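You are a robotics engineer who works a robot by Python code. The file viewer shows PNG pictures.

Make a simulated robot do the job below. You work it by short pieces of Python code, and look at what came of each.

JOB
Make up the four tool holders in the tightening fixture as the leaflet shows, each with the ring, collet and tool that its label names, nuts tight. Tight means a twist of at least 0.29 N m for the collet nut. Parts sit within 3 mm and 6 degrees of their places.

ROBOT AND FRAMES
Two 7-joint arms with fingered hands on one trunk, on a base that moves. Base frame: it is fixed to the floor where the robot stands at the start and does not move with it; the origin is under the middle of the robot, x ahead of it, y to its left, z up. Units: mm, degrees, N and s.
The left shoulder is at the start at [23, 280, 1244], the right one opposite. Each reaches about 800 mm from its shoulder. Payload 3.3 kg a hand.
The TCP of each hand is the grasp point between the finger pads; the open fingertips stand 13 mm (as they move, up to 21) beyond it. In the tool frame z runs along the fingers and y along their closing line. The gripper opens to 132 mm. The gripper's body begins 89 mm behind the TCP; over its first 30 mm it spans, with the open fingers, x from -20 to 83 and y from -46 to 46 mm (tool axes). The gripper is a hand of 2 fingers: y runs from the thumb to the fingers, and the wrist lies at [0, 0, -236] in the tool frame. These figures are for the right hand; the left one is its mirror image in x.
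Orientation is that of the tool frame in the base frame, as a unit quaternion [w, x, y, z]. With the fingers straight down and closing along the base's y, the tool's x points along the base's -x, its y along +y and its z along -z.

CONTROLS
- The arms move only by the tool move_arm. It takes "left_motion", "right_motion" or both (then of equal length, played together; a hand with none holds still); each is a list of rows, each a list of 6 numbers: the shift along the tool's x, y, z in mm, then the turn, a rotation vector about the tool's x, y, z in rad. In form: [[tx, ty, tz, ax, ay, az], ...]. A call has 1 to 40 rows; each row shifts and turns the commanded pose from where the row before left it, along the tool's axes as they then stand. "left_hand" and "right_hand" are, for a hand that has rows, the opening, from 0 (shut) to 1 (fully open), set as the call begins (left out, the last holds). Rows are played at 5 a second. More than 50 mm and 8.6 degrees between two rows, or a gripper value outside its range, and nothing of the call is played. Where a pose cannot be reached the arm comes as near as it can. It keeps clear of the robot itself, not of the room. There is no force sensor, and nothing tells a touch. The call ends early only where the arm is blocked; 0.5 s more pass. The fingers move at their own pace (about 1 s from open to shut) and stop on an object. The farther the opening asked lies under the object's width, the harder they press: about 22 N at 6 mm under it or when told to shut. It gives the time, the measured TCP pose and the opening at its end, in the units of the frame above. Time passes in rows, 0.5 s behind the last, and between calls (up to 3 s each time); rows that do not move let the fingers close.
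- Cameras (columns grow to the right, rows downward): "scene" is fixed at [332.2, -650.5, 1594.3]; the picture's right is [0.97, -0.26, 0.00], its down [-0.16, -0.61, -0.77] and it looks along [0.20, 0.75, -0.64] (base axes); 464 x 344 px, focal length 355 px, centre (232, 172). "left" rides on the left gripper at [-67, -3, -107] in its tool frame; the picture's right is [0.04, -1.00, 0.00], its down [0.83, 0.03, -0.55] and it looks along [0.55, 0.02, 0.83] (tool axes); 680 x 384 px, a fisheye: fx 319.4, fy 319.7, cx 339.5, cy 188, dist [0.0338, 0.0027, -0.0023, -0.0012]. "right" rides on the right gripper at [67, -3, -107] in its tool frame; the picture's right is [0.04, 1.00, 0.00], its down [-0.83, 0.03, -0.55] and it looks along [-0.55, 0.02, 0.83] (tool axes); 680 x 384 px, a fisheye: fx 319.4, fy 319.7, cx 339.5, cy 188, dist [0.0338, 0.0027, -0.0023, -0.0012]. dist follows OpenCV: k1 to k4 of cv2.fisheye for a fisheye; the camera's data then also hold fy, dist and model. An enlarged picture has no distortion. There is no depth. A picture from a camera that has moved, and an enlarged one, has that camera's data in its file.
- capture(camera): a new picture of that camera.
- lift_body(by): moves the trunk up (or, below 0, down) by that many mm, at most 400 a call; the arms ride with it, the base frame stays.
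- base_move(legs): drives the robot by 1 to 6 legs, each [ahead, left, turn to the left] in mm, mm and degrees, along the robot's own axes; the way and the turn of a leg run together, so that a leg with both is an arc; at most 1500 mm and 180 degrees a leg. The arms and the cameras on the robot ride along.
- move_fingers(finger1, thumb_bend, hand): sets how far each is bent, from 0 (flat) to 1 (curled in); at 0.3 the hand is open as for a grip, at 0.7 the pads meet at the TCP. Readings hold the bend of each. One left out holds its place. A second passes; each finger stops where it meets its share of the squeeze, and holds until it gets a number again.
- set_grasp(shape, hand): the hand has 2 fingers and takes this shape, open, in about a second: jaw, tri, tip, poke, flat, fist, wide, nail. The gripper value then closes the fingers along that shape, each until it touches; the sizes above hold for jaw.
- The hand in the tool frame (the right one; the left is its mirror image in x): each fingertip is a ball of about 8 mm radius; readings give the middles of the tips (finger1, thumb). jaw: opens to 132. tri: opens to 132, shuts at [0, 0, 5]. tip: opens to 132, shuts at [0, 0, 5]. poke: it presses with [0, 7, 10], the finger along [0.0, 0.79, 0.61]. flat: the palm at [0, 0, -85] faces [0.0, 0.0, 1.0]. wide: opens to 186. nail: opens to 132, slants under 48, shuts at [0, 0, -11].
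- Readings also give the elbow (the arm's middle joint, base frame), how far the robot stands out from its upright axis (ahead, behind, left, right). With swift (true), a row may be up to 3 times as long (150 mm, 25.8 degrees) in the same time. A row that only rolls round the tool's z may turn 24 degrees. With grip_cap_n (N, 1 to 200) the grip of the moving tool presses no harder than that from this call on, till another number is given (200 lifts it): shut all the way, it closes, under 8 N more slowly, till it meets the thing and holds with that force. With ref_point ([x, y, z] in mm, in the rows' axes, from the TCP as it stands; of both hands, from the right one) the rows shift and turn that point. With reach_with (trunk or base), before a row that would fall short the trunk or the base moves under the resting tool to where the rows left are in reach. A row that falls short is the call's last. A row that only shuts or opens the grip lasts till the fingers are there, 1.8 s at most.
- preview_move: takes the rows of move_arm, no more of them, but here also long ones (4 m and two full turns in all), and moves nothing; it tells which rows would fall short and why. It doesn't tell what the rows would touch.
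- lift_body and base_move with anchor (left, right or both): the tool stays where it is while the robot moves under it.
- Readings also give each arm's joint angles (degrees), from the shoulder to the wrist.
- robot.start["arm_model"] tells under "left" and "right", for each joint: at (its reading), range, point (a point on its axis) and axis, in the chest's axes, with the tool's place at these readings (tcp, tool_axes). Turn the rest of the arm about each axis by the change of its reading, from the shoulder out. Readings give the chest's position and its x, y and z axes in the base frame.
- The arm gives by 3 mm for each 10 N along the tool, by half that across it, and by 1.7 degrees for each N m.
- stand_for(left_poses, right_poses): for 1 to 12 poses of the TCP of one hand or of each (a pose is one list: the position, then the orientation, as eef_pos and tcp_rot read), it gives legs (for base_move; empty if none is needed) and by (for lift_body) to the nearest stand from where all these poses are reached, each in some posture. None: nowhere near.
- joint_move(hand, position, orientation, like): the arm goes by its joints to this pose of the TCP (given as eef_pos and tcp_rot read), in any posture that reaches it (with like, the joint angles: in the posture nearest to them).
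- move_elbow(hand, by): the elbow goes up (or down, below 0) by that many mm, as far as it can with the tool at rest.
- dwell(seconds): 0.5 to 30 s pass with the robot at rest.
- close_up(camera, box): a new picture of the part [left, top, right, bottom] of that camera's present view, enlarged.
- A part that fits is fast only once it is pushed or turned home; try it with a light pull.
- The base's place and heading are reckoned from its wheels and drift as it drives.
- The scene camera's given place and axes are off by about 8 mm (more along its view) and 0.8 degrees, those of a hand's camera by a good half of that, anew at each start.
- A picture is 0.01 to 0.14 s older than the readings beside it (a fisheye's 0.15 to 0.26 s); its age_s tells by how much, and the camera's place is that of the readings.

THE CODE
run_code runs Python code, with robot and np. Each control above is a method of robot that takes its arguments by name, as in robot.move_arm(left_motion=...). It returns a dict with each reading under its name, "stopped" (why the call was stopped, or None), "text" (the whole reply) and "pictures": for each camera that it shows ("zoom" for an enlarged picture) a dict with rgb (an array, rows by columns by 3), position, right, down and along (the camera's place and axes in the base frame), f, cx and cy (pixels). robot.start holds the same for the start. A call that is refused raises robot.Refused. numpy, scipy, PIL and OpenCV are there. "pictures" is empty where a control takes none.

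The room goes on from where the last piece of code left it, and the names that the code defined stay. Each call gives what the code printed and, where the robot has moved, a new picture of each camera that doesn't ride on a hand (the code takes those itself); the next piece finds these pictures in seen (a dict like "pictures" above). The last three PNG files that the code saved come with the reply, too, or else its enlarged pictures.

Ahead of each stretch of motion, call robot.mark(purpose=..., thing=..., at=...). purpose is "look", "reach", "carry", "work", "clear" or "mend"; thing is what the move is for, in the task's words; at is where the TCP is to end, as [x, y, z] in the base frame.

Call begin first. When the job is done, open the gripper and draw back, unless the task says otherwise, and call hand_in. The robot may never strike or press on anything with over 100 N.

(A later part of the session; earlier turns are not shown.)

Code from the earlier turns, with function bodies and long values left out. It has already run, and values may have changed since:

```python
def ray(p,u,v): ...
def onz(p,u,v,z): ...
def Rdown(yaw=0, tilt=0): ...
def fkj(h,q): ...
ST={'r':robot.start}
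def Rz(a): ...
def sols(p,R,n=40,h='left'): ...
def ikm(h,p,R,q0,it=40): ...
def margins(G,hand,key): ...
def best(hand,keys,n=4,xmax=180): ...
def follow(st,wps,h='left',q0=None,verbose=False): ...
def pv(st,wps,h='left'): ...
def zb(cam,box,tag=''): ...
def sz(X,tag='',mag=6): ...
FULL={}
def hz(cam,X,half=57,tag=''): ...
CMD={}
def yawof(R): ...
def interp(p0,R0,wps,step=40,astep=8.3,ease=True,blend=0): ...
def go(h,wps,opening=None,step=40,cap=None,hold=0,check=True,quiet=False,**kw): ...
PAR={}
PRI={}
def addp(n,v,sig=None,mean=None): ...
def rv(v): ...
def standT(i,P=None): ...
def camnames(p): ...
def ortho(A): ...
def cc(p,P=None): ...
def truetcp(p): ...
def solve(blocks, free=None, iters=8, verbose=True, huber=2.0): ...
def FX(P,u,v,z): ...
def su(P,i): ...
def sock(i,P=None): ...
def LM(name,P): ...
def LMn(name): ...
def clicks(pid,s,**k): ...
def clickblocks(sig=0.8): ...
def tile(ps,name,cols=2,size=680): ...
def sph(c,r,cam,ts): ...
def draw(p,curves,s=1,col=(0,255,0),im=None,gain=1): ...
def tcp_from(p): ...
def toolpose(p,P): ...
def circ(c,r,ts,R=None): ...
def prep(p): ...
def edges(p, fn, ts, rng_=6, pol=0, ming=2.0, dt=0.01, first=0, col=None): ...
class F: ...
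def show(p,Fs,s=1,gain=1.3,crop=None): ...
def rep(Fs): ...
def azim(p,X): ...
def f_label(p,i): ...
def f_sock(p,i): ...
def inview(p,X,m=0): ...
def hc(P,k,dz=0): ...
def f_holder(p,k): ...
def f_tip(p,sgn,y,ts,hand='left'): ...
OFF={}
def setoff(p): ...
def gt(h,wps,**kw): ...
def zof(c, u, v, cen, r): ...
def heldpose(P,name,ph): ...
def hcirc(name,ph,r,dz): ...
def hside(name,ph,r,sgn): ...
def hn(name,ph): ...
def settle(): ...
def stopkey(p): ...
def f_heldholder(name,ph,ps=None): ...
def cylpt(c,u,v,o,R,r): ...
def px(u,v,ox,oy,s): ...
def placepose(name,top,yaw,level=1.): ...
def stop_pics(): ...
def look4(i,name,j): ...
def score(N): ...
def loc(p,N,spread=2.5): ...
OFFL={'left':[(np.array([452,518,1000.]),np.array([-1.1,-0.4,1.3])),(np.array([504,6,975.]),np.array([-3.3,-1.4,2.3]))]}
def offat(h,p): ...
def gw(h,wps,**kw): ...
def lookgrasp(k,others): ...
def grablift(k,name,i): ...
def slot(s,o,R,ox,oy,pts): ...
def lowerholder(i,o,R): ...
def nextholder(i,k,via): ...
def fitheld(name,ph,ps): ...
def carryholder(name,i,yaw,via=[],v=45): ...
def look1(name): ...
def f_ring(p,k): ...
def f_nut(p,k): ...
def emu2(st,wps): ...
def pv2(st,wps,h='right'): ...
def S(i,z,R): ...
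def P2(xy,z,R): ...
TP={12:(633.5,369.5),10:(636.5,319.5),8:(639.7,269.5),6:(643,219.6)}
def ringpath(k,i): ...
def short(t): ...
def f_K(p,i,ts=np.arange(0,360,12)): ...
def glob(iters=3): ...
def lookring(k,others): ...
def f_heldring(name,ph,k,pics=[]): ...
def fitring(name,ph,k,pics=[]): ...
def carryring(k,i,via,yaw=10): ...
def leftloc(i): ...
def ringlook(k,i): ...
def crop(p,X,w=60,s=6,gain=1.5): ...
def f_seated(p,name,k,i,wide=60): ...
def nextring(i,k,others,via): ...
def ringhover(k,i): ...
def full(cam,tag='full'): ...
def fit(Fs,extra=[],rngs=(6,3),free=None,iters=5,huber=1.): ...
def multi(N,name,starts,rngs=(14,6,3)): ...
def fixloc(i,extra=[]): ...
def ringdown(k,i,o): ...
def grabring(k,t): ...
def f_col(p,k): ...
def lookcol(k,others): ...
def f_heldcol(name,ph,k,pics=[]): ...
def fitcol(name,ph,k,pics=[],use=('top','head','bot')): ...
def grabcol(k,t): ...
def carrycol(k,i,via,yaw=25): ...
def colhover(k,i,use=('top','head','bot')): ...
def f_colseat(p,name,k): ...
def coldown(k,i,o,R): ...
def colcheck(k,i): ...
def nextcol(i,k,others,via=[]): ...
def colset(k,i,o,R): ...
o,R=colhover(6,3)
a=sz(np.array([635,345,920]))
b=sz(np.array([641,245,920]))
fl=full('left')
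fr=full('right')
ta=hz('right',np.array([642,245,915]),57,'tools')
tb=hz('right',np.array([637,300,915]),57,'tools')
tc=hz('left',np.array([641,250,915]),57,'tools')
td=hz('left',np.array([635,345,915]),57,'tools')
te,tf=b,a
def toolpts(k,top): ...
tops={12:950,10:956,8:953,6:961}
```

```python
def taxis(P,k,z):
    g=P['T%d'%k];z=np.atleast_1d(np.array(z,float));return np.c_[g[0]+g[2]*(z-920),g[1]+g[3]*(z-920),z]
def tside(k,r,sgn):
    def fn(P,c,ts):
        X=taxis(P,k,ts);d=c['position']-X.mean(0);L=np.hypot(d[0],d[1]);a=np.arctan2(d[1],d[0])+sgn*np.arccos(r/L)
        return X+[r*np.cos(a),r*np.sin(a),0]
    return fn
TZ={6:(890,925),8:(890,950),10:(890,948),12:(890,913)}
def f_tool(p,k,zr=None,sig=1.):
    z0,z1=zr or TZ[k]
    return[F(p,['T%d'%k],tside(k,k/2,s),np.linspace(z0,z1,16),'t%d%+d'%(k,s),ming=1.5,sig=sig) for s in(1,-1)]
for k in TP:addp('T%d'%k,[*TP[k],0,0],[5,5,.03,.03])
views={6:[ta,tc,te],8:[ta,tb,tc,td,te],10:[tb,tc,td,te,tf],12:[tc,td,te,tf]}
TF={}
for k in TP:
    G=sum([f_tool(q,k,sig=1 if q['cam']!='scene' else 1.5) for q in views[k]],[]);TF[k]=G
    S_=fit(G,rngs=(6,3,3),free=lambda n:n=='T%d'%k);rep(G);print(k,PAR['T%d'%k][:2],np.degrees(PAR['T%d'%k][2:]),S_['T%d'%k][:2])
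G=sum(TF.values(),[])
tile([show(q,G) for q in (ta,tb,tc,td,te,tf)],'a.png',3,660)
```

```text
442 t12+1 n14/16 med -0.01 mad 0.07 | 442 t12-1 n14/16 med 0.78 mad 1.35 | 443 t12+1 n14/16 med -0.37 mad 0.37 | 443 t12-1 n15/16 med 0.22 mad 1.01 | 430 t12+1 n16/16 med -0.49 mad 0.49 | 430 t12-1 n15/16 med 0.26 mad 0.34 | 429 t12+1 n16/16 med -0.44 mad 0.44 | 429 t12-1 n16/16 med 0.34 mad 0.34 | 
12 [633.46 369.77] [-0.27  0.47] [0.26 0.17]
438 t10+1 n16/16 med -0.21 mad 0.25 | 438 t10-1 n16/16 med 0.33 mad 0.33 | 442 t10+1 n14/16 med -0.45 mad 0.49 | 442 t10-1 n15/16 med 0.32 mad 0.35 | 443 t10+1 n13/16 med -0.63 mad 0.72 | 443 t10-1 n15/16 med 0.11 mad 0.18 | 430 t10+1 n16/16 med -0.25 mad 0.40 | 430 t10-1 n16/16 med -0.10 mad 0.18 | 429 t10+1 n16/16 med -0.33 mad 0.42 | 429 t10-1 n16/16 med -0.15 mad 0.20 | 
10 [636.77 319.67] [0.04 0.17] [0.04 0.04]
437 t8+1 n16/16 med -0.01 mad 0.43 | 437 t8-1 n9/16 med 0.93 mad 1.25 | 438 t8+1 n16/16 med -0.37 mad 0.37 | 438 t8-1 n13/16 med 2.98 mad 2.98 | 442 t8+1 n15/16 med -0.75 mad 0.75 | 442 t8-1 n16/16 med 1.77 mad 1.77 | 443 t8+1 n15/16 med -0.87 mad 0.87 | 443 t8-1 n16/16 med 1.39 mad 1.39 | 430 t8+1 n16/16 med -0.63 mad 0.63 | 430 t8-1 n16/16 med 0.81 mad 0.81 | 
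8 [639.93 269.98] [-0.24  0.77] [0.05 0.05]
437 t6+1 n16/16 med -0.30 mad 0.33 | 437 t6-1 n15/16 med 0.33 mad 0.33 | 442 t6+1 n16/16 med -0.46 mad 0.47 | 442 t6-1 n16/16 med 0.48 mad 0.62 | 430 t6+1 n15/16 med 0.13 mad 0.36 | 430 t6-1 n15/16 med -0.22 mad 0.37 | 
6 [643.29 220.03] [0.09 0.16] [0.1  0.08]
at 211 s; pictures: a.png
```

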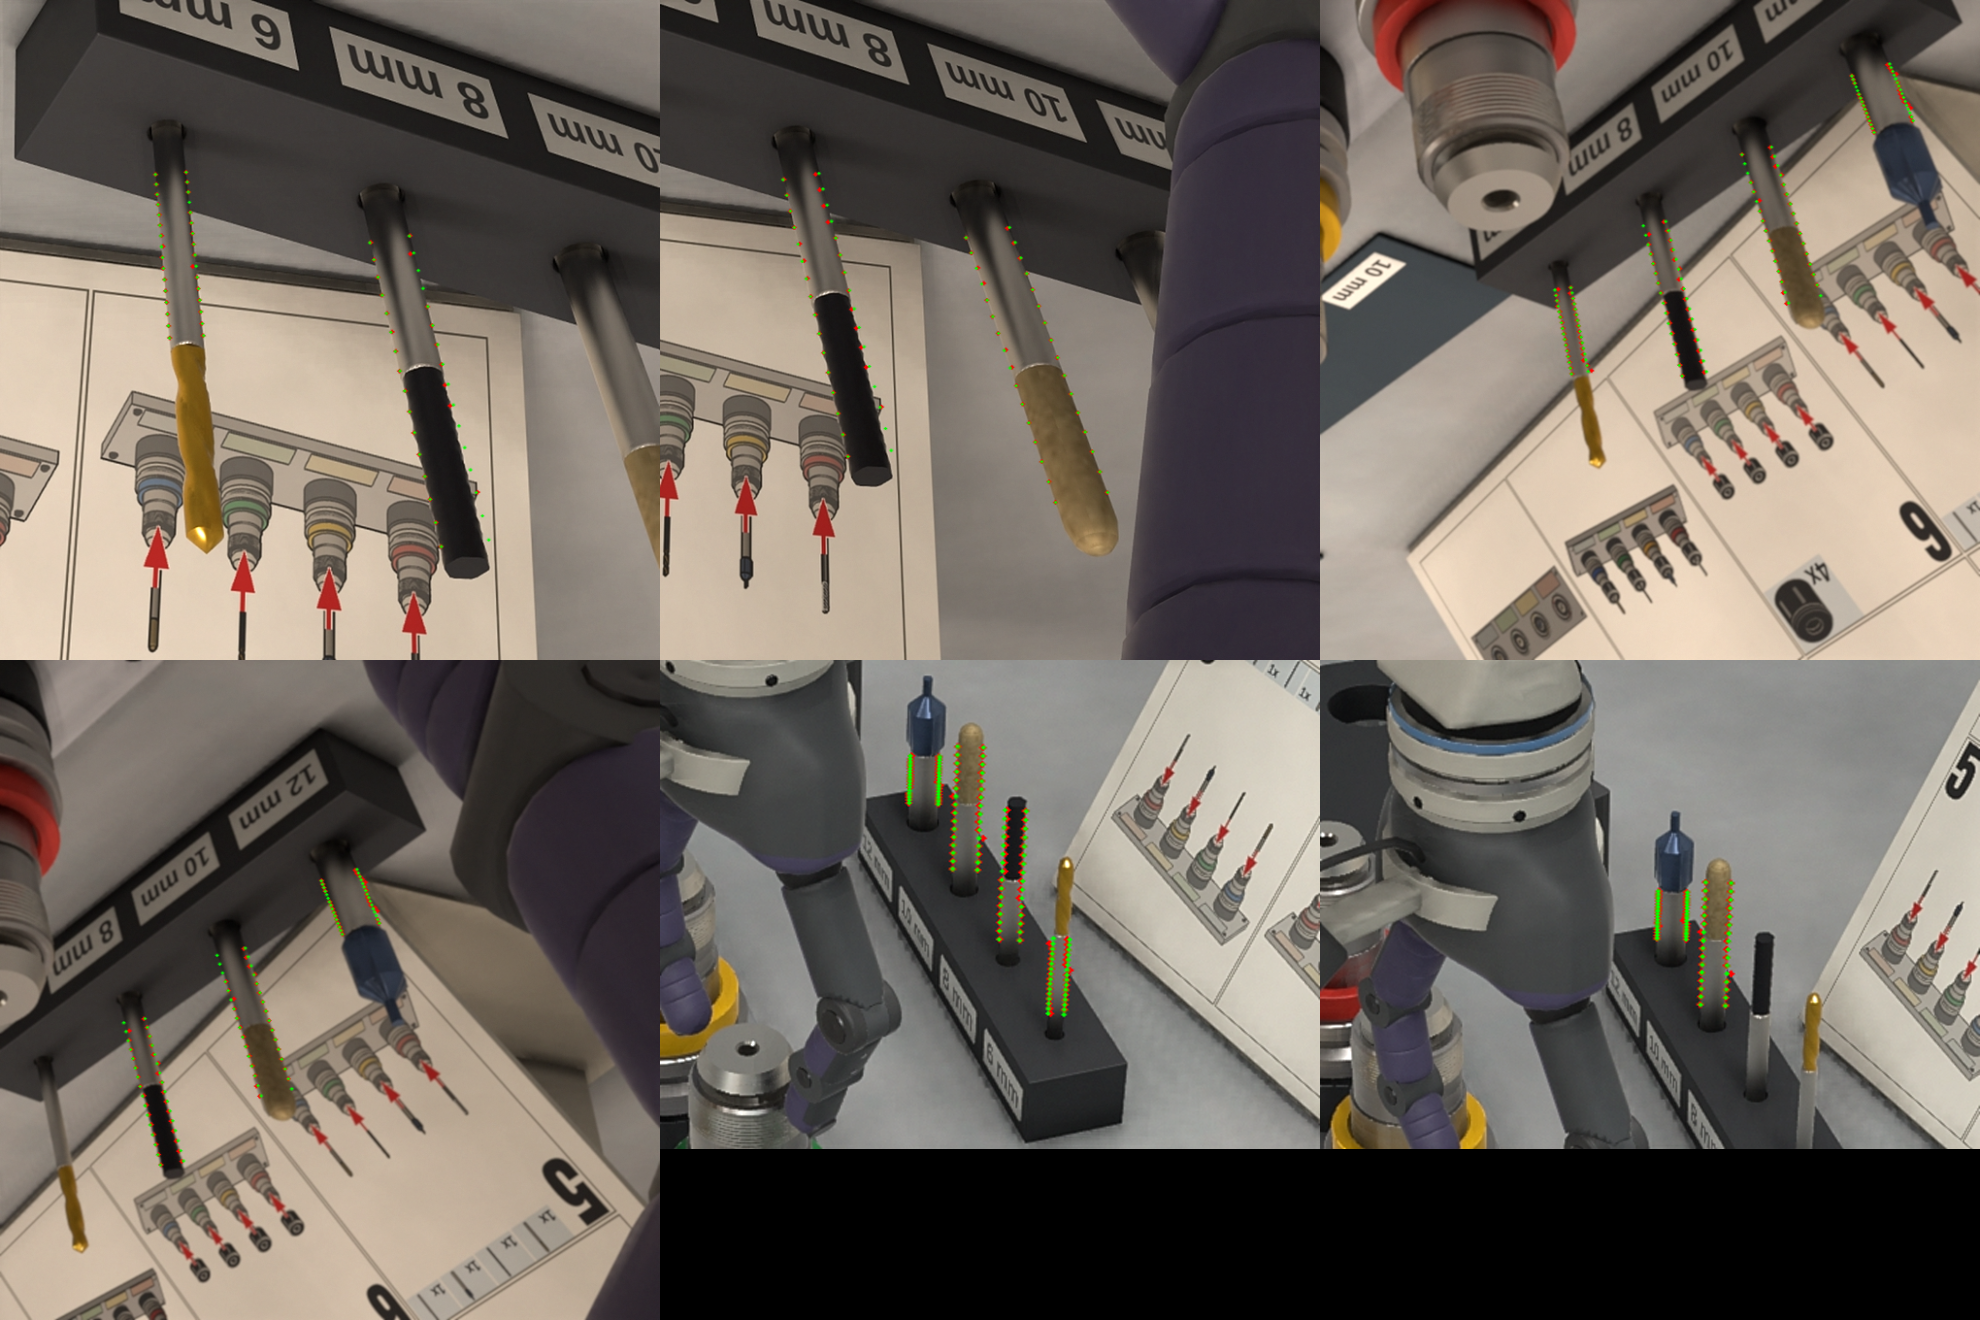

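```python
PAR['T12'][:]=[633.5,369.6,0,0];PAR['T10'][:]=[636.77,319.67,0,0];PAR['T8'][:]=[640.0,269.8,0,0];PAR['T6'][:]=[643.3,220.0,0,0]
def zon(p,u,v,xy,disp=900,ox=0,oy=0):
    s=disp/max(p['rgb'].shape[:2]);c=cc(p);d=ray(c,(u-ox+.5)/s-.5,(v-oy+.5)/s-.5);o=c['position']
    t=((np.array(xy)-o[:2])@d[:2])/(d[:2]@d[:2]);return o[2]+t*d[2]
for k,lab,p_,u,v,ox,oy in[(6,'tip',ta,283,753,0,0),(6,'jun',ta,256,475,0,0),(6,'hole',ta,228,181,0,0),(8,'top',ta,637,773,0,0),(8,'jun',ta,577,511,0,0),(8,'hole',ta,520,270,0,0),(10,'tip',tb,1499,750,900,0),(10,'jun',tb,1416,509,900,0),(12,'top',tc,833,1205,0,900),(12,'cone',tc,812,1150,0,900),(12,'jun',tc,786,1086,0,900)]:
    print(k,lab,round(zon(p_,u,v,PAR['T%d'%k][:2],900,ox,oy),1))
fr=FULL['right'];print(fr['rgb'].shape)
l1=zb('right',[190,290,290,384],'leaf');l2=zb('left',[405,290,470,355],'leaf');l3=zb('scene',[290,140,345,190],'leaf')
tile([l1,l2,l3],'a.png',3,660)
```

```text
6 tip 961.8
6 jun 927.3
6 hole 880.0
8 top 954.0
8 jun 919.5
8 hole 880.0
10 tip 957.5
10 jun 923.3
12 top 949.0
12 cone 934.6
12 jun 916.8
(384, 680, 3)
at 211 s; pictures: a.png
```

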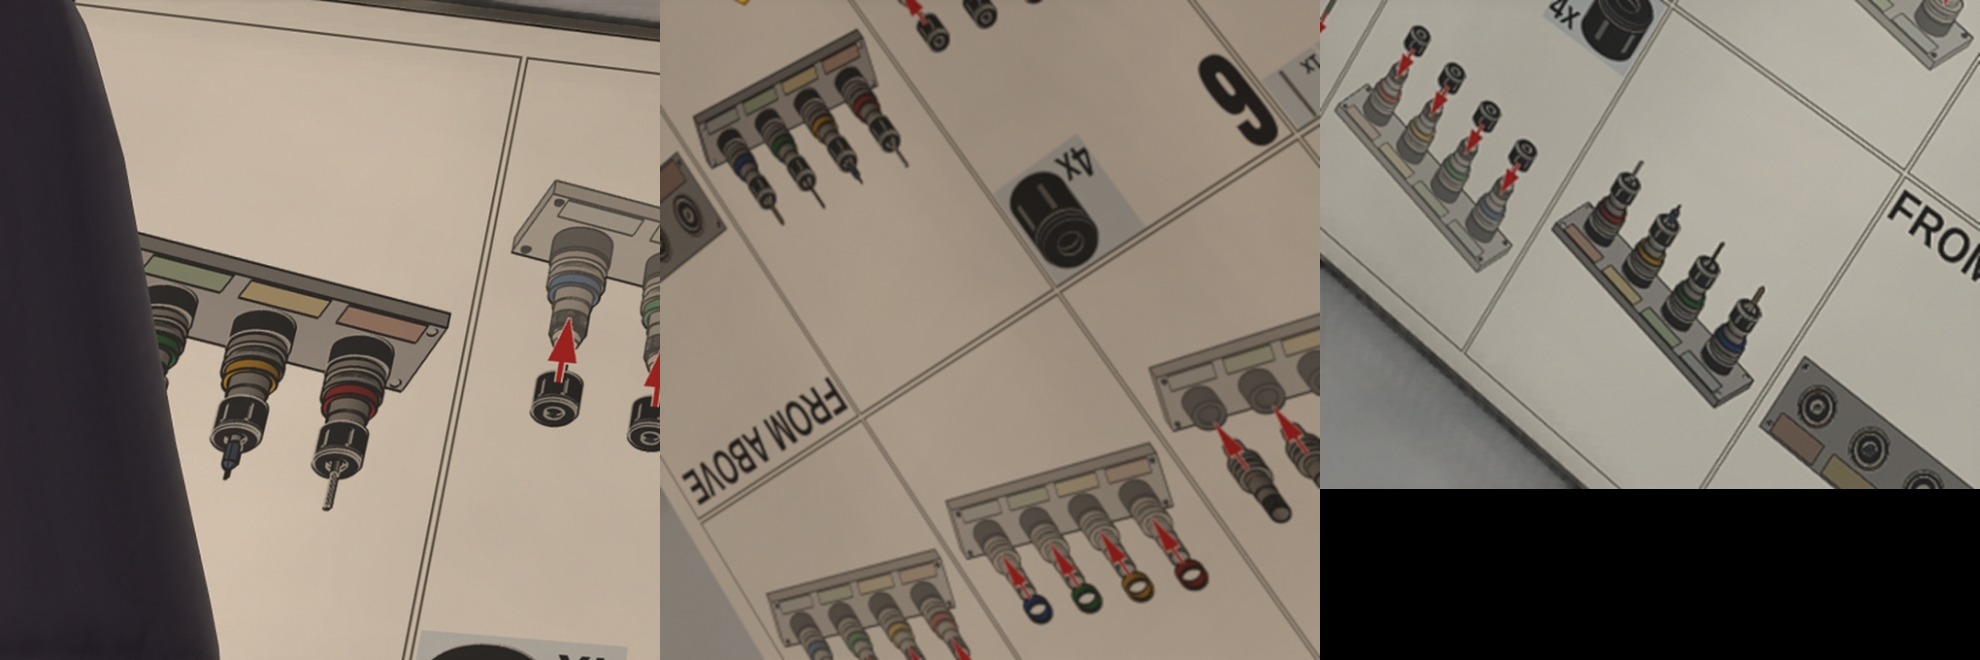

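```python
TTOP={6:961.8,8:954.0,10:957.5,12:949.0};TG={6:947,8:941,10:943,12:926};TS={6:3,8:1,10:4,12:2};TB=855.
x_,y_,h_=ST['r']['robot x, y, heading'];ST0=(x_,y_,h_,0)
def gp(xy,z,R):return (np.array([xy[0],xy[1],z])-5*R[:,2],R)
def toolplan(k,y1,t,y2):
    R1=Rdown(y1,t);R2=Rdown(y2,t);xy=PAR['T%d'%k][:2];q=PAR['Q%d'%TS[k]][:2];L=TG[k]-TB
    return[gp(xy,TG[k]+45,R1),gp(xy,TG[k],R1),gp(xy,TG[k]+40,R1),gp(xy*.6+q*.4,995+L,Rdown(y1*.6+y2*.4,t)),gp(q,990+L,R2),gp(q,928+L,R2)]
up=[(CMD['right'][0]+[0,0,45],CMD['right'][1])]
for k,opts in{6:[(30,0,30),(30,5,30),(35,10,35)],8:[(35,5,35),(35,10,35),(40,15,45)],10:[(40,10,70),(40,15,70),(40,15,90),(45,15,110)],12:[(45,15,45),(45,20,45),(45,25,45)]}.items():
    for o_ in opts:print(k,o_,short(pv2(ST0,up+toolplan(k,*o_))))
print(ST['r']['right_elbow'] if 'right_elbow' in ST['r'] else [k for k in ST['r']])
```

```text
6 (30, 0, 30) every row is in reach
6 (30, 5, 30) every row is in reach
6 (35, 10, 35) every row is in reach
8 (35, 5, 35) every row is in reach
8 (35, 10, 35) every row is in reach
8 (40, 15, 45) every row is in reach
10 (40, 10, 70) every row is in reach
10 (40, 15, 70) every row is in reach
10 (40, 15, 90) every row is in reach
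10 (45, 15, 110) every row is in reach
12 (45, 15, 45) row 3 (row 3: joint 3 at its end; short by 12.0 mm and 0.0 degrees; another posture of the arm reaches the last pose; 
12 (45, 20, 45) every row is in reach
12 (45, 25, 45) every row is in reach
[546.4, -63.3, 1367.4]
at 211 s; pictures: scene
```

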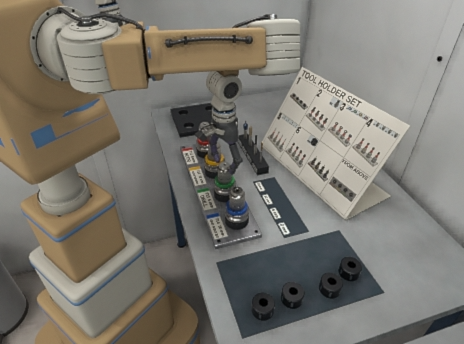

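```python
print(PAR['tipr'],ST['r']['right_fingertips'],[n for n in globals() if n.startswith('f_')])
TJ={6:927.3,8:919.5,10:923.3,12:916.8}
for k in TP:addp('Tj%d'%k,[TJ[k]],[3])
def f_jun(p,k):
    az=azim(p,taxis(PAR,k,TJ[k])[0])
    return[F(p,['T%d'%k,'Tj%d'%k],lambda P,c,ts:circ(taxis(P,k,P['Tj%d'%k][0])[0],k/2,ts),az+np.linspace(-50,50,8),'j%d'%k,ming=2)]
for k,q in((6,[ta]),(8,[ta,tb]),(10,[tb])):
    G=sum([f_jun(x,k) for x in q],[]);fit(G,rngs=(8,4),free=lambda n:n=='Tj%d'%k);rep(G);print(PAR['Tj%d'%k])
TY={6:(30,5,30),8:(35,10,35),10:(40,15,70),12:(45,22,45)}
k=6;R1=Rdown(*TY[k][:2]);xy=PAR['T6'][:2];c0,Rc=CMD['right']
robot.mark(purpose='reach',thing='6 mm drill',at=[float(v) for v in gp(xy,TG[k],R1)[0]])
t0=c0+OFF['right'][0]
gw('right',[(t0+[0,0,22],Rc,22),(t0+[22,12,42],Rc,32),gp(xy+[-22,-14],1012,R1),gp(xy,985,R1)+(30,),gp(xy,TG[k],R1)+(18,)],opening=34/132,hold=4)
p=full('right');tile([p],'a.png',1,1360)
```

```text
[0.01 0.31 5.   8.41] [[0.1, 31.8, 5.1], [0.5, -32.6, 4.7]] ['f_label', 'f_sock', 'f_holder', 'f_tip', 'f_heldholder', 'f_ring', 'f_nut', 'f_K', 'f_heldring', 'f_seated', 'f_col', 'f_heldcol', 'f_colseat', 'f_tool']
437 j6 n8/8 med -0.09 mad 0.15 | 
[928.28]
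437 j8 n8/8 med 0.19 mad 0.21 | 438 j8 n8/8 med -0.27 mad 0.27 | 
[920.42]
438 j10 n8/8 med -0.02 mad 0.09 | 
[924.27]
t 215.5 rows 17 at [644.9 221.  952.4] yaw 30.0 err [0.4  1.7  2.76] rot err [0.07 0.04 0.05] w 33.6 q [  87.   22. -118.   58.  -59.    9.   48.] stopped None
at 216 s; pictures: scene, a.png
```

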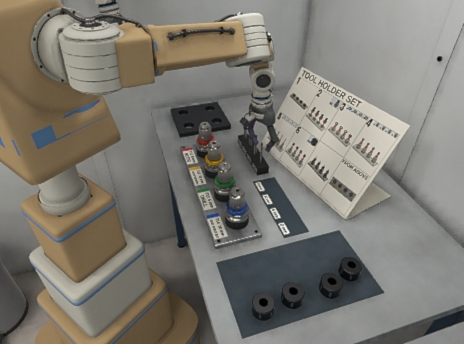

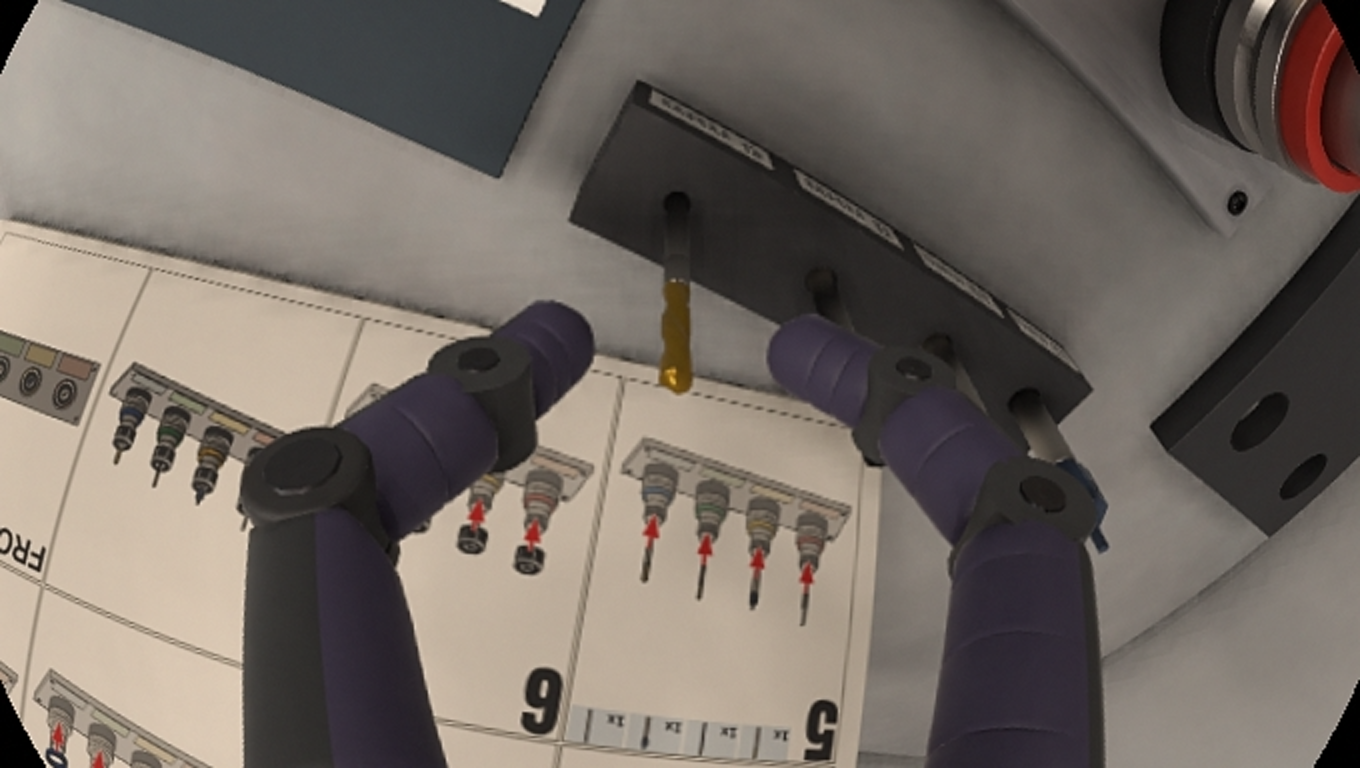

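```python
c=cc(ta);s=900/ta['rgb'].shape[0];A_=onz(c,132/s,45/s,880);B_=onz(c,21/s,216/s,880)
c=cc(td);C_=onz(c,(1418-900)/s,(1043-900)/s,880);D_=onz(c,(1480-900)/s,(1131-900)/s,880);print(A_,B_,C_,D_)
ctr=(A_+B_+C_+D_)/4;addp('blk',[ctr[0],ctr[1],3.7,np.linalg.norm(A_-C_)/2,np.linalg.norm(A_-B_)/2,880],[3,3,1,3,3,1]);print(PAR['blk'])
def BK(P,u,v,dz=0):
    g=P['blk'];u,v=np.broadcast_arrays(u,v);return np.c_[v*g[4],u*g[3],0*u+g[5]+dz]@Rz(g[2]).T+[g[0],g[1],0]
def f_blk(p,which='fbne'):
    L=[];ts=np.linspace(-.95,.95,30);t2=np.linspace(-.8,.8,10)
    if 'b' in which:L.append(F(p,['blk'],lambda P,c,t:BK(P,t,1.),ts,'back',ming=1.5))
    if 'f' in which:L.append(F(p,['blk'],lambda P,c,t:BK(P,t,-1.),ts,'front',ming=.6,sig=2.))
    if 'n' in which:L.append(F(p,['blk'],lambda P,c,t:BK(P,-1.,t),t2,'near',ming=.6))
    if 'e' in which:L.append(F(p,['blk'],lambda P,c,t:BK(P,1.,t),t2,'end',ming=.6))
    return L
GB=f_blk(ta,'bfn')+f_blk(tb,'bf')+f_blk(tc,'bfe')+f_blk(td,'bfe')+f_blk(te,'bfne')
fit(GB,rngs=(8,4,3),free=lambda n:n=='blk');rep(GB);print(PAR['blk'])
a=hz('right',np.array([643,220,905]),70,'t6');b=hz('right',np.array([635,340,890]),70,'t12')
N=f_tool(a,6)+f_jun(a,6)+f_blk(a,'bn')+f_blk(b,'be')+f_tool(b,12)
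loc(p,N);rep(N);t,R=setoff(p);print('grip point',t+R@PAR['tipr'][:3],'tool',PAR['T6'][:2])
tile([show(q,GB+N) for q in(ta,td,te,a,b)],'a.png',3,660)
```

```text
[625.25 193.88 880.  ] [664.42 196.75 880.  ] [611.23 407.11 880.  ] [650.8 395.9 880. ]
[637.92 298.41   3.7  106.84  19.64 880.  ]
437 back n20/30 med 0.09 mad 0.11 | 437 front n19/30 med 0.27 mad 0.27 | 437 near n10/10 med 0.01 mad 0.04 | 438 back n18/30 med 0.23 mad 0.25 | 438 front n20/30 med 0.29 mad 0.29 | 442 back n25/30 med -0.36 mad 0.37 | 442 front n27/30 med -0.60 mad 0.60 | 443 back n24/30 med 0.01 mad 0.04 | 443 front n26/30 med -0.35 mad 0.35 | 443 end n1/10 med 0.31 mad 0.31 | 430 back n26/30 med -0.26 mad 0.32 | 430 front n24/30 med 0.25 mad 0.25 | 430 near n10/10 med -0.05 mad 0.05 | 430 end n4/10 med -0.26 mad 1.57 | 
[638.34 300.9    3.76 105.63  19.9  879.5 ]
loc score 0.33 448 t6+1 n16/16 med -0.69 mad 0.69 | 448 t6-1 n16/16 med 0.26 mad 0.26 | 448 j6 n8/8 med -0.79 mad 1.09 | 448 back n9/30 med -0.36 mad 0.36 | 448 near n10/10 med 0.63 mad 0.63 | 449 back n4/30 med 1.14 mad 1.71 | 449 t12+1 n11/16 med -0.31 mad 0.36 | 449 t12-1 n16/16 med 0.35 mad 0.35 | 
true [644.67 222.18 950.88] yaw 30.26 tilt [4.4  2.84] off [0.17 2.88 1.24] [ 0.32 -0.09  0.28] stopcorr [ 1.97  0.59 -1.15  0.23 -0.12  0.2 ]
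grip point [644.89 222.69 945.9 ] tool [643.3 220. ]
at 216 s; pictures: a.png
```

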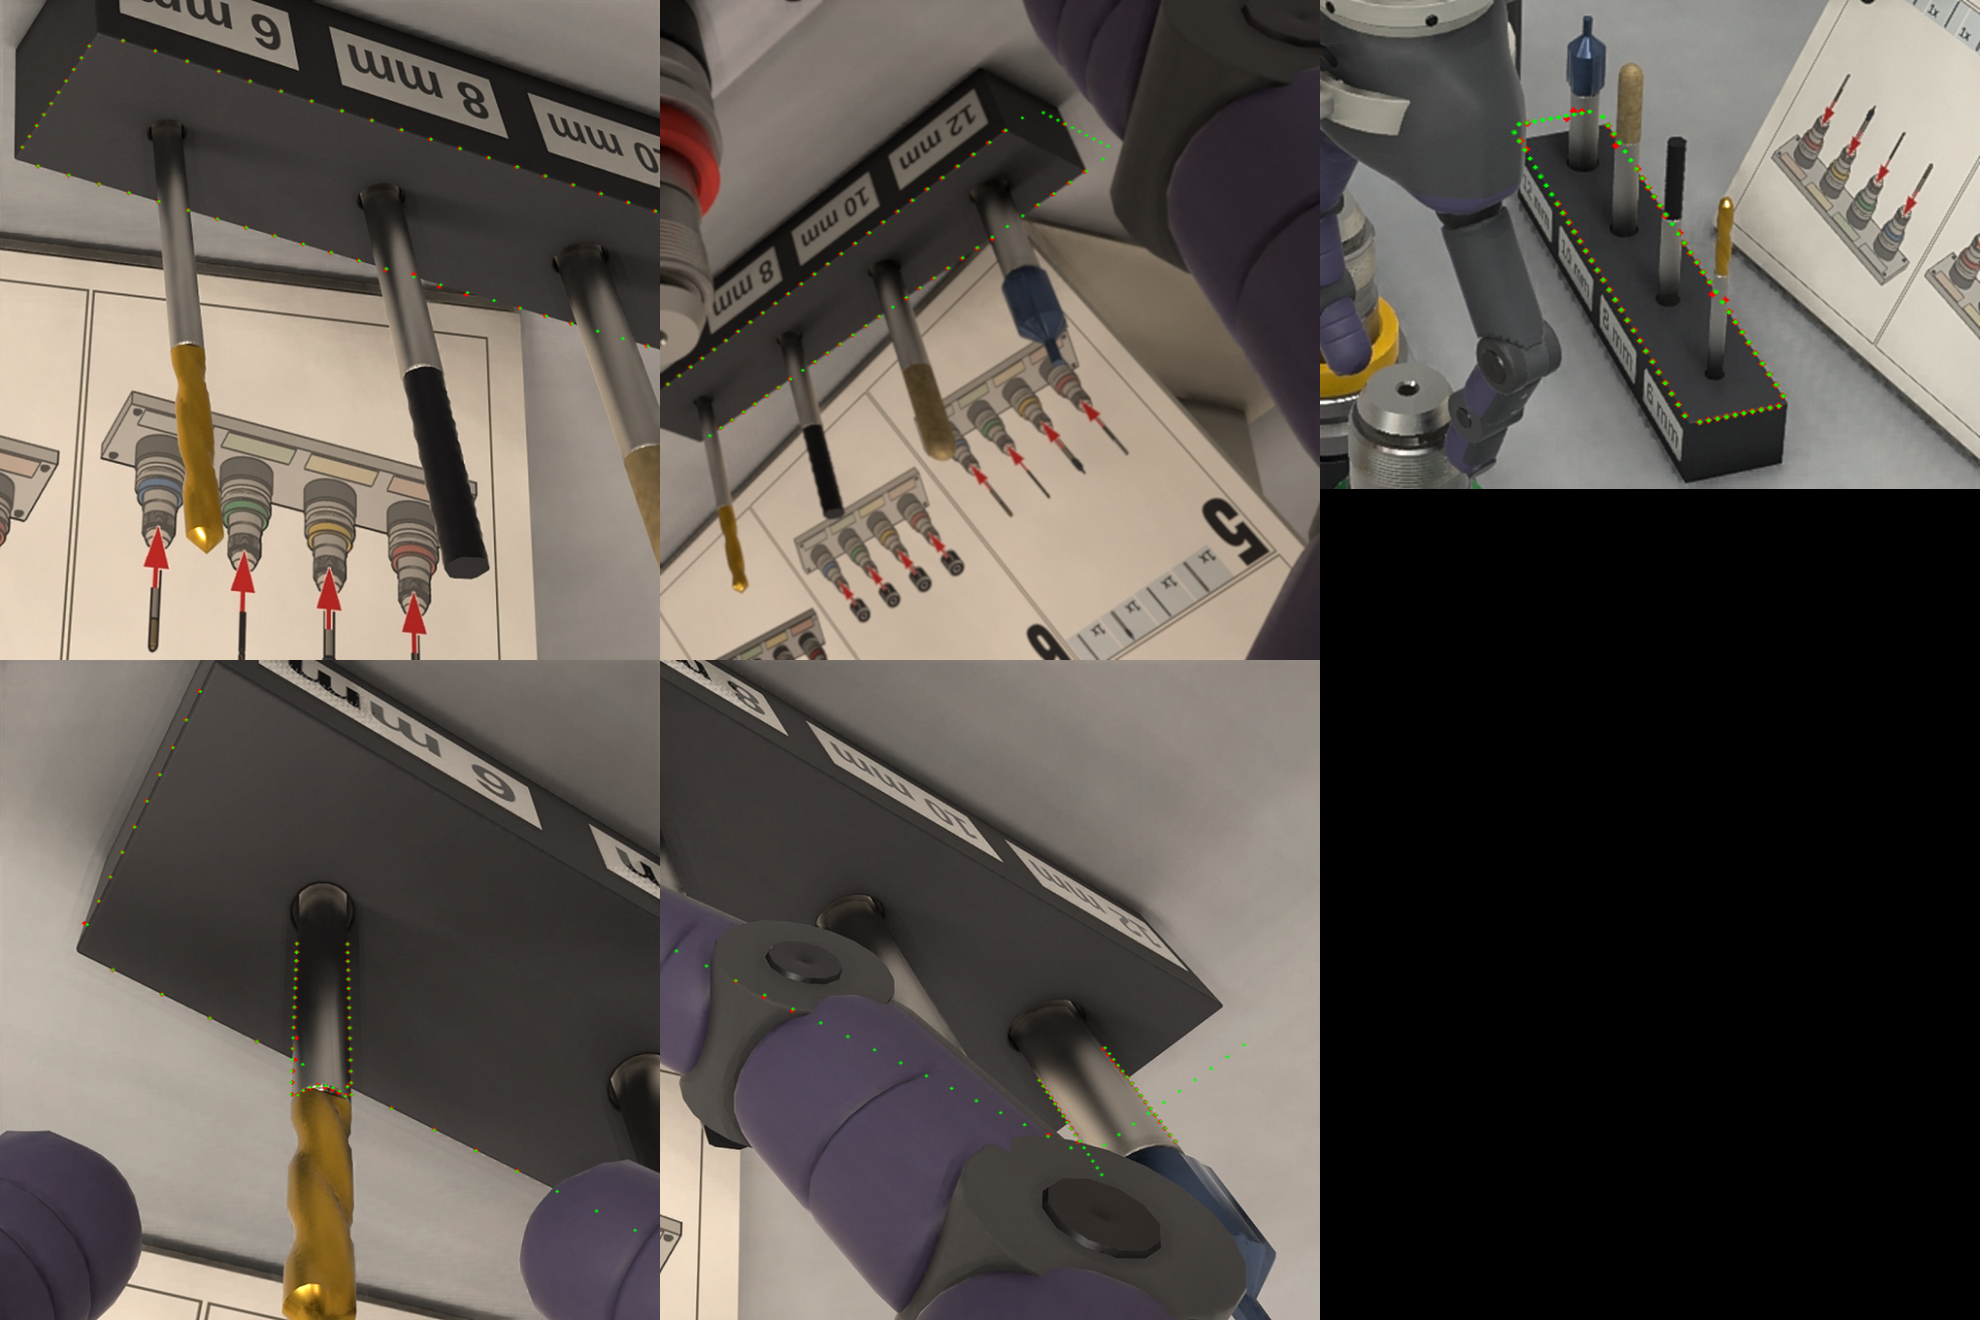

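```python
PAR['blk'][:]=[638.7,295.2,3.76,100,19.9,879.5];PRI['blk'][0][:]=PAR['blk']
fit(GB,rngs=(6,3,3),free=lambda n:n=='blk');print(PAR['blk'])
N=f_tool(a,6)+f_jun(a,6)+f_blk(a,'bnf')+f_blk(b,'ef')+f_tool(b,12)
loc(p,N);rep(N);t,R=setoff(p);print('grip point',t+R@PAR['tipr'][:3],'tool',PAR['T6'][:2])
pl_,NL=leftloc(3);bl=hz('left',np.array([643,220,940]),57,'side');s_=sz(np.array([643,220,940]))
def tipcurves(p,q):
    t,R=truetcp(p);c=cc(q);y=(p['tips'][0,1]-p['tips'][1,1])/2+PAR['tipr'][1]
    return[sph(t+R@[0,s*y,5],8.41,c,np.arange(0,360,15)) for s in(1,-1)]
tile([show(a,N),show(b,N)]+[draw(q,tipcurves(p,q)+[taxis(PAR,6,np.linspace(880,961.8,10))],gain=1.3) for q in(bl,s_)],'a.png',2,900)
```

```text
[638.51 294.79   3.75  99.64  19.88 879.74]
loc score 0.38 448 t6+1 n16/16 med -0.60 mad 0.60 | 448 t6-1 n16/16 med 0.18 mad 0.18 | 448 j6 n8/8 med -0.07 mad 1.01 | 448 back n10/30 med 0.15 mad 0.17 | 448 front n9/30 med -0.37 mad 0.57 | 448 near n10/10 med 0.43 mad 0.43 | 449 front n20/30 med -1.35 mad 1.35 | 449 end n7/10 med -0.02 mad 0.08 | 449 t12+1 n11/16 med -0.19 mad 0.20 | 449 t12-1 n16/16 med 0.47 mad 0.47 | 
true [644.53 222.08 951.09] yaw 30.19 tilt [4.36 2.82] off [0.03 2.78 1.45] [ 0.31 -0.05  0.21] stopcorr [ 1.83  0.49 -0.94  0.22 -0.08  0.13]
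grip point [644.74 222.59 946.11] tool [643.3 220. ]
loc score 0.94
at 216 s; pictures: a.png
```

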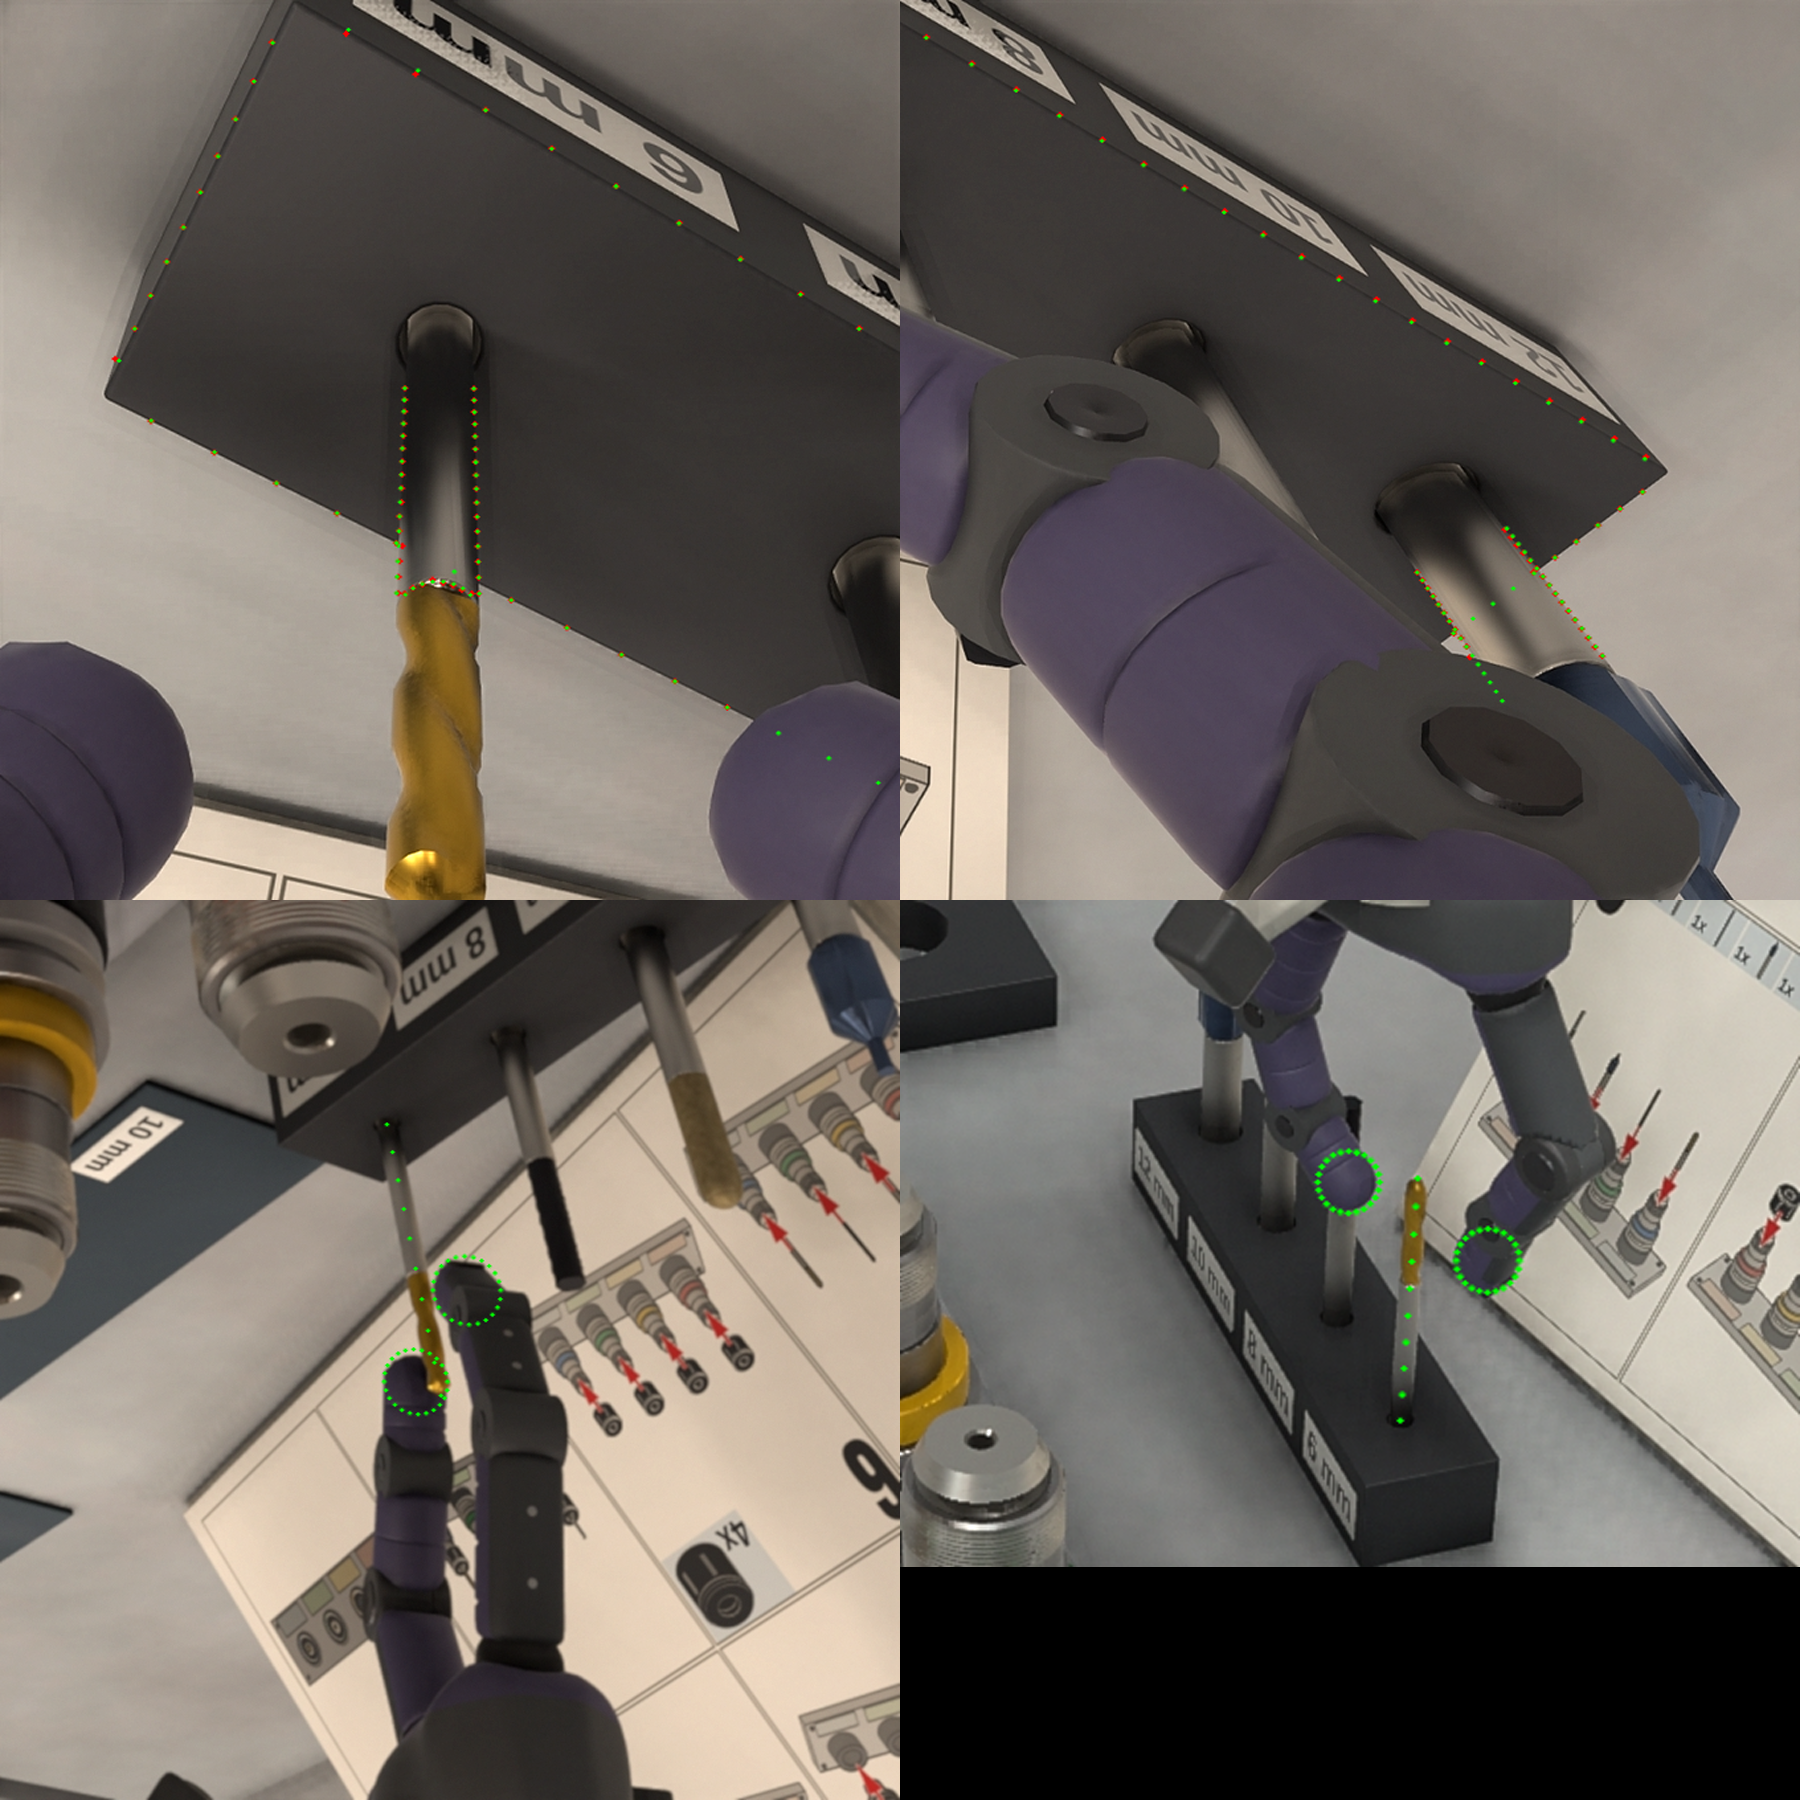

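```python
def toolloc(k,others):
    p=full('right');xy=PAR['T%d'%k][:2]
    a=hz('right',np.r_[xy,905],70,'t%d'%k);N=f_tool(a,k)+f_blk(a,'bnfe')+(f_jun(a,k) if k!=12 else []);ps=[a]
    for X in others:
        b=hz('right',np.array(X,float),70,'blk');ps.append(b);N+=f_blk(b,'nef')
        if k!=12 and X[1]>300:N+=f_tool(b,12)
    loc(p,N);rep([f for f in N if len(f.t)>2]);t,R=setoff(p);g=t+R@PAR['tipr'][:3];d=np.r_[xy-g[:2],0];print('grip point',g,'d',d,'in hand',Rz(-yawof(R))@d)
    return p,N,ps,d
OFFL['right'].append((p['cmd'][0].copy(),OFF['right'][0].copy()))
c0,Rc=CMD['right'];go('right',[(c0+[-1.44,-2.59,0],Rc)],opening=16/132,hold=2)
p,N,ps,d=toolloc(6,[(635,340,890)])
tile([show(q,N) for q in ps],'a.png',2,700)
```

```text
t 216.6 rows 3 at [644.2 217.3 952.6] yaw 30.0 err [1.14 0.59 2.96] rot err [-0.07  0.12  0.05] w 17.6 q [  87.   22. -118.   59.  -59.    8.   49.] stopped None
loc score 0.34 456 t6+1 n16/16 med -0.58 mad 0.58 | 456 t6-1 n16/16 med 0.25 mad 0.25 | 456 back n8/30 med 0.06 mad 0.09 | 456 front n7/30 med -0.37 mad 0.37 | 456 near n9/10 med 0.19 mad 0.19 | 456 j6 n8/8 med -0.31 mad 0.72 | 457 front n20/30 med -1.41 mad 1.41 | 457 end n7/10 med -0.05 mad 0.07 | 457 t12+1 n11/16 med -0.31 mad 0.33 | 457 t12-1 n16/16 med 0.48 mad 0.48 | 
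true [642.54 218.42 951.8 ] yaw 30.18 tilt [4.37 2.83] off [-0.52  1.71  2.16] [ 0.32 -0.05  0.2 ] stopcorr [ 2.29 -1.1  -0.83  0.11 -0.17  0.09]
grip point [642.75 218.93 946.82] d [0.55 1.07 0.  ] in hand [1.01 0.65 0.  ]
at 217 s; pictures: scene, a.png
```

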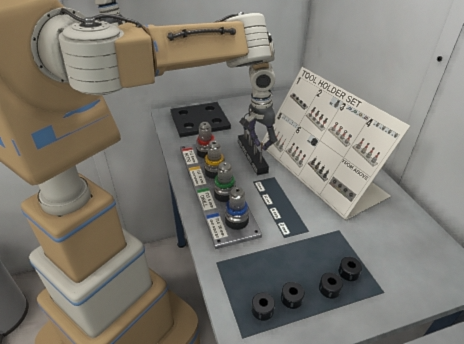

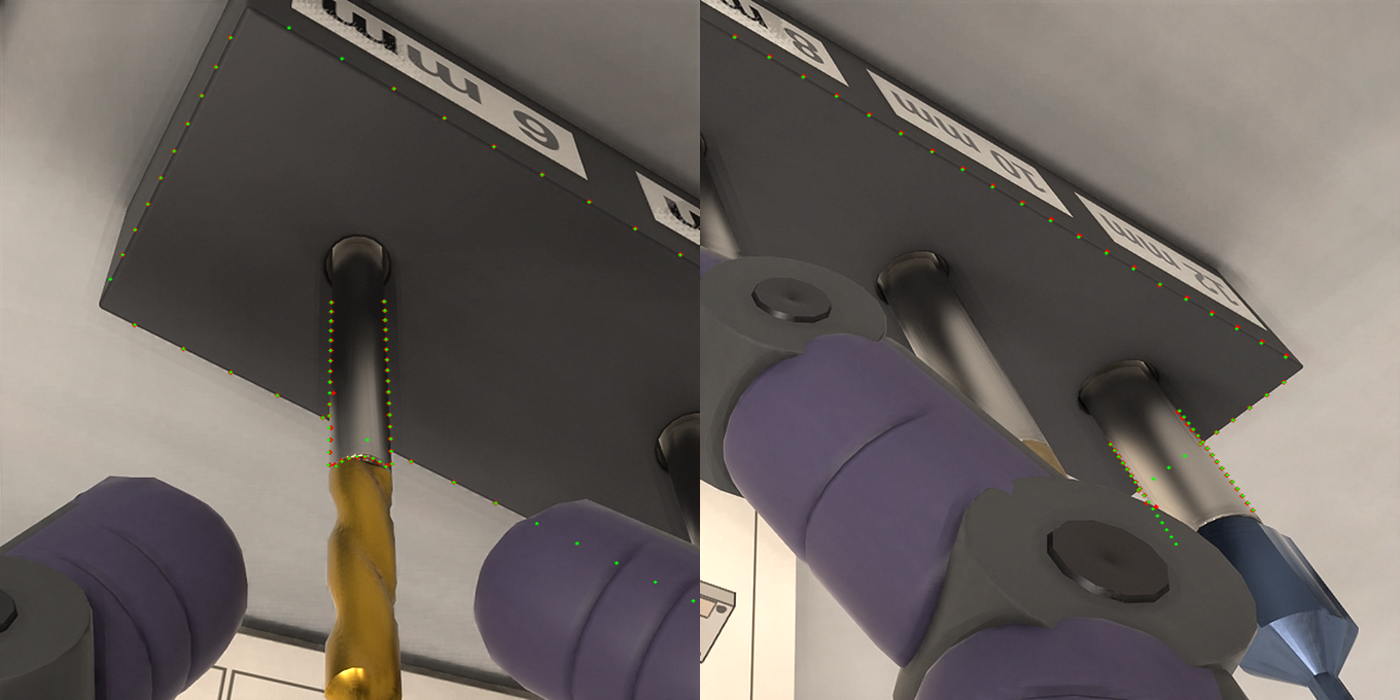

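```python
c0,Rc=CMD['right'];go('right',[(c0+0.7*d,Rc)],opening=0,cap=10,hold=3)
p,N,ps,d=toolloc(6,[(635,340,890)]);print(p['tips'])
pl_,NL=leftloc(3);bl=hz('left',np.array([643,220,940]),57,'side');s_=sz(np.array([643,220,940]))
tile([show(ps[0],N)]+[draw(q,[taxis(PAR,6,np.linspace(880,961.8,10))],gain=1.3) for q in(bl,s_)],'a.png',3,660)
```

```text
t 217.9 rows 4 at [644.2 218.5 951.6] yaw 30.0 err [0.76 1.04 1.96] rot err [-0.07  0.12  0.05] w 2.9 q [  87.   22. -118.   58.  -59.    8.   49.] stopped None
loc score 0.30 459 t6+1 n16/16 med -0.64 mad 0.64 | 459 t6-1 n16/16 med 0.65 mad 0.65 | 459 back n11/30 med 0.07 mad 0.15 | 459 front n7/30 med -0.15 mad 0.15 | 459 j6 n4/8 med 1.03 mad 1.19 | 460 front n20/30 med -0.54 mad 0.54 | 460 end n7/10 med -0.18 mad 0.18 | 460 t12+1 n16/16 med -0.44 mad 0.44 | 460 t12-1 n16/16 med 0.82 mad 0.82 | 
true [643.02 219.89 951.13] yaw 30.05 tilt [4.35 2.54] off [-0.42  2.43  1.49] [ 0.04 -0.03  0.05] stopcorr [ 1.4  -0.12 -1.3  -0.08 -0.09 -0.1 ]
grip point [643.24 220.38 946.15] d [ 0.06 -0.38  0.  ] in hand [-0.14 -0.36  0.  ]
[[ 0.3  8.   5.6]
 [-0.4 -8.2  4.7]]
loc score 0.93
at 218 s; pictures: scene, a.png
```

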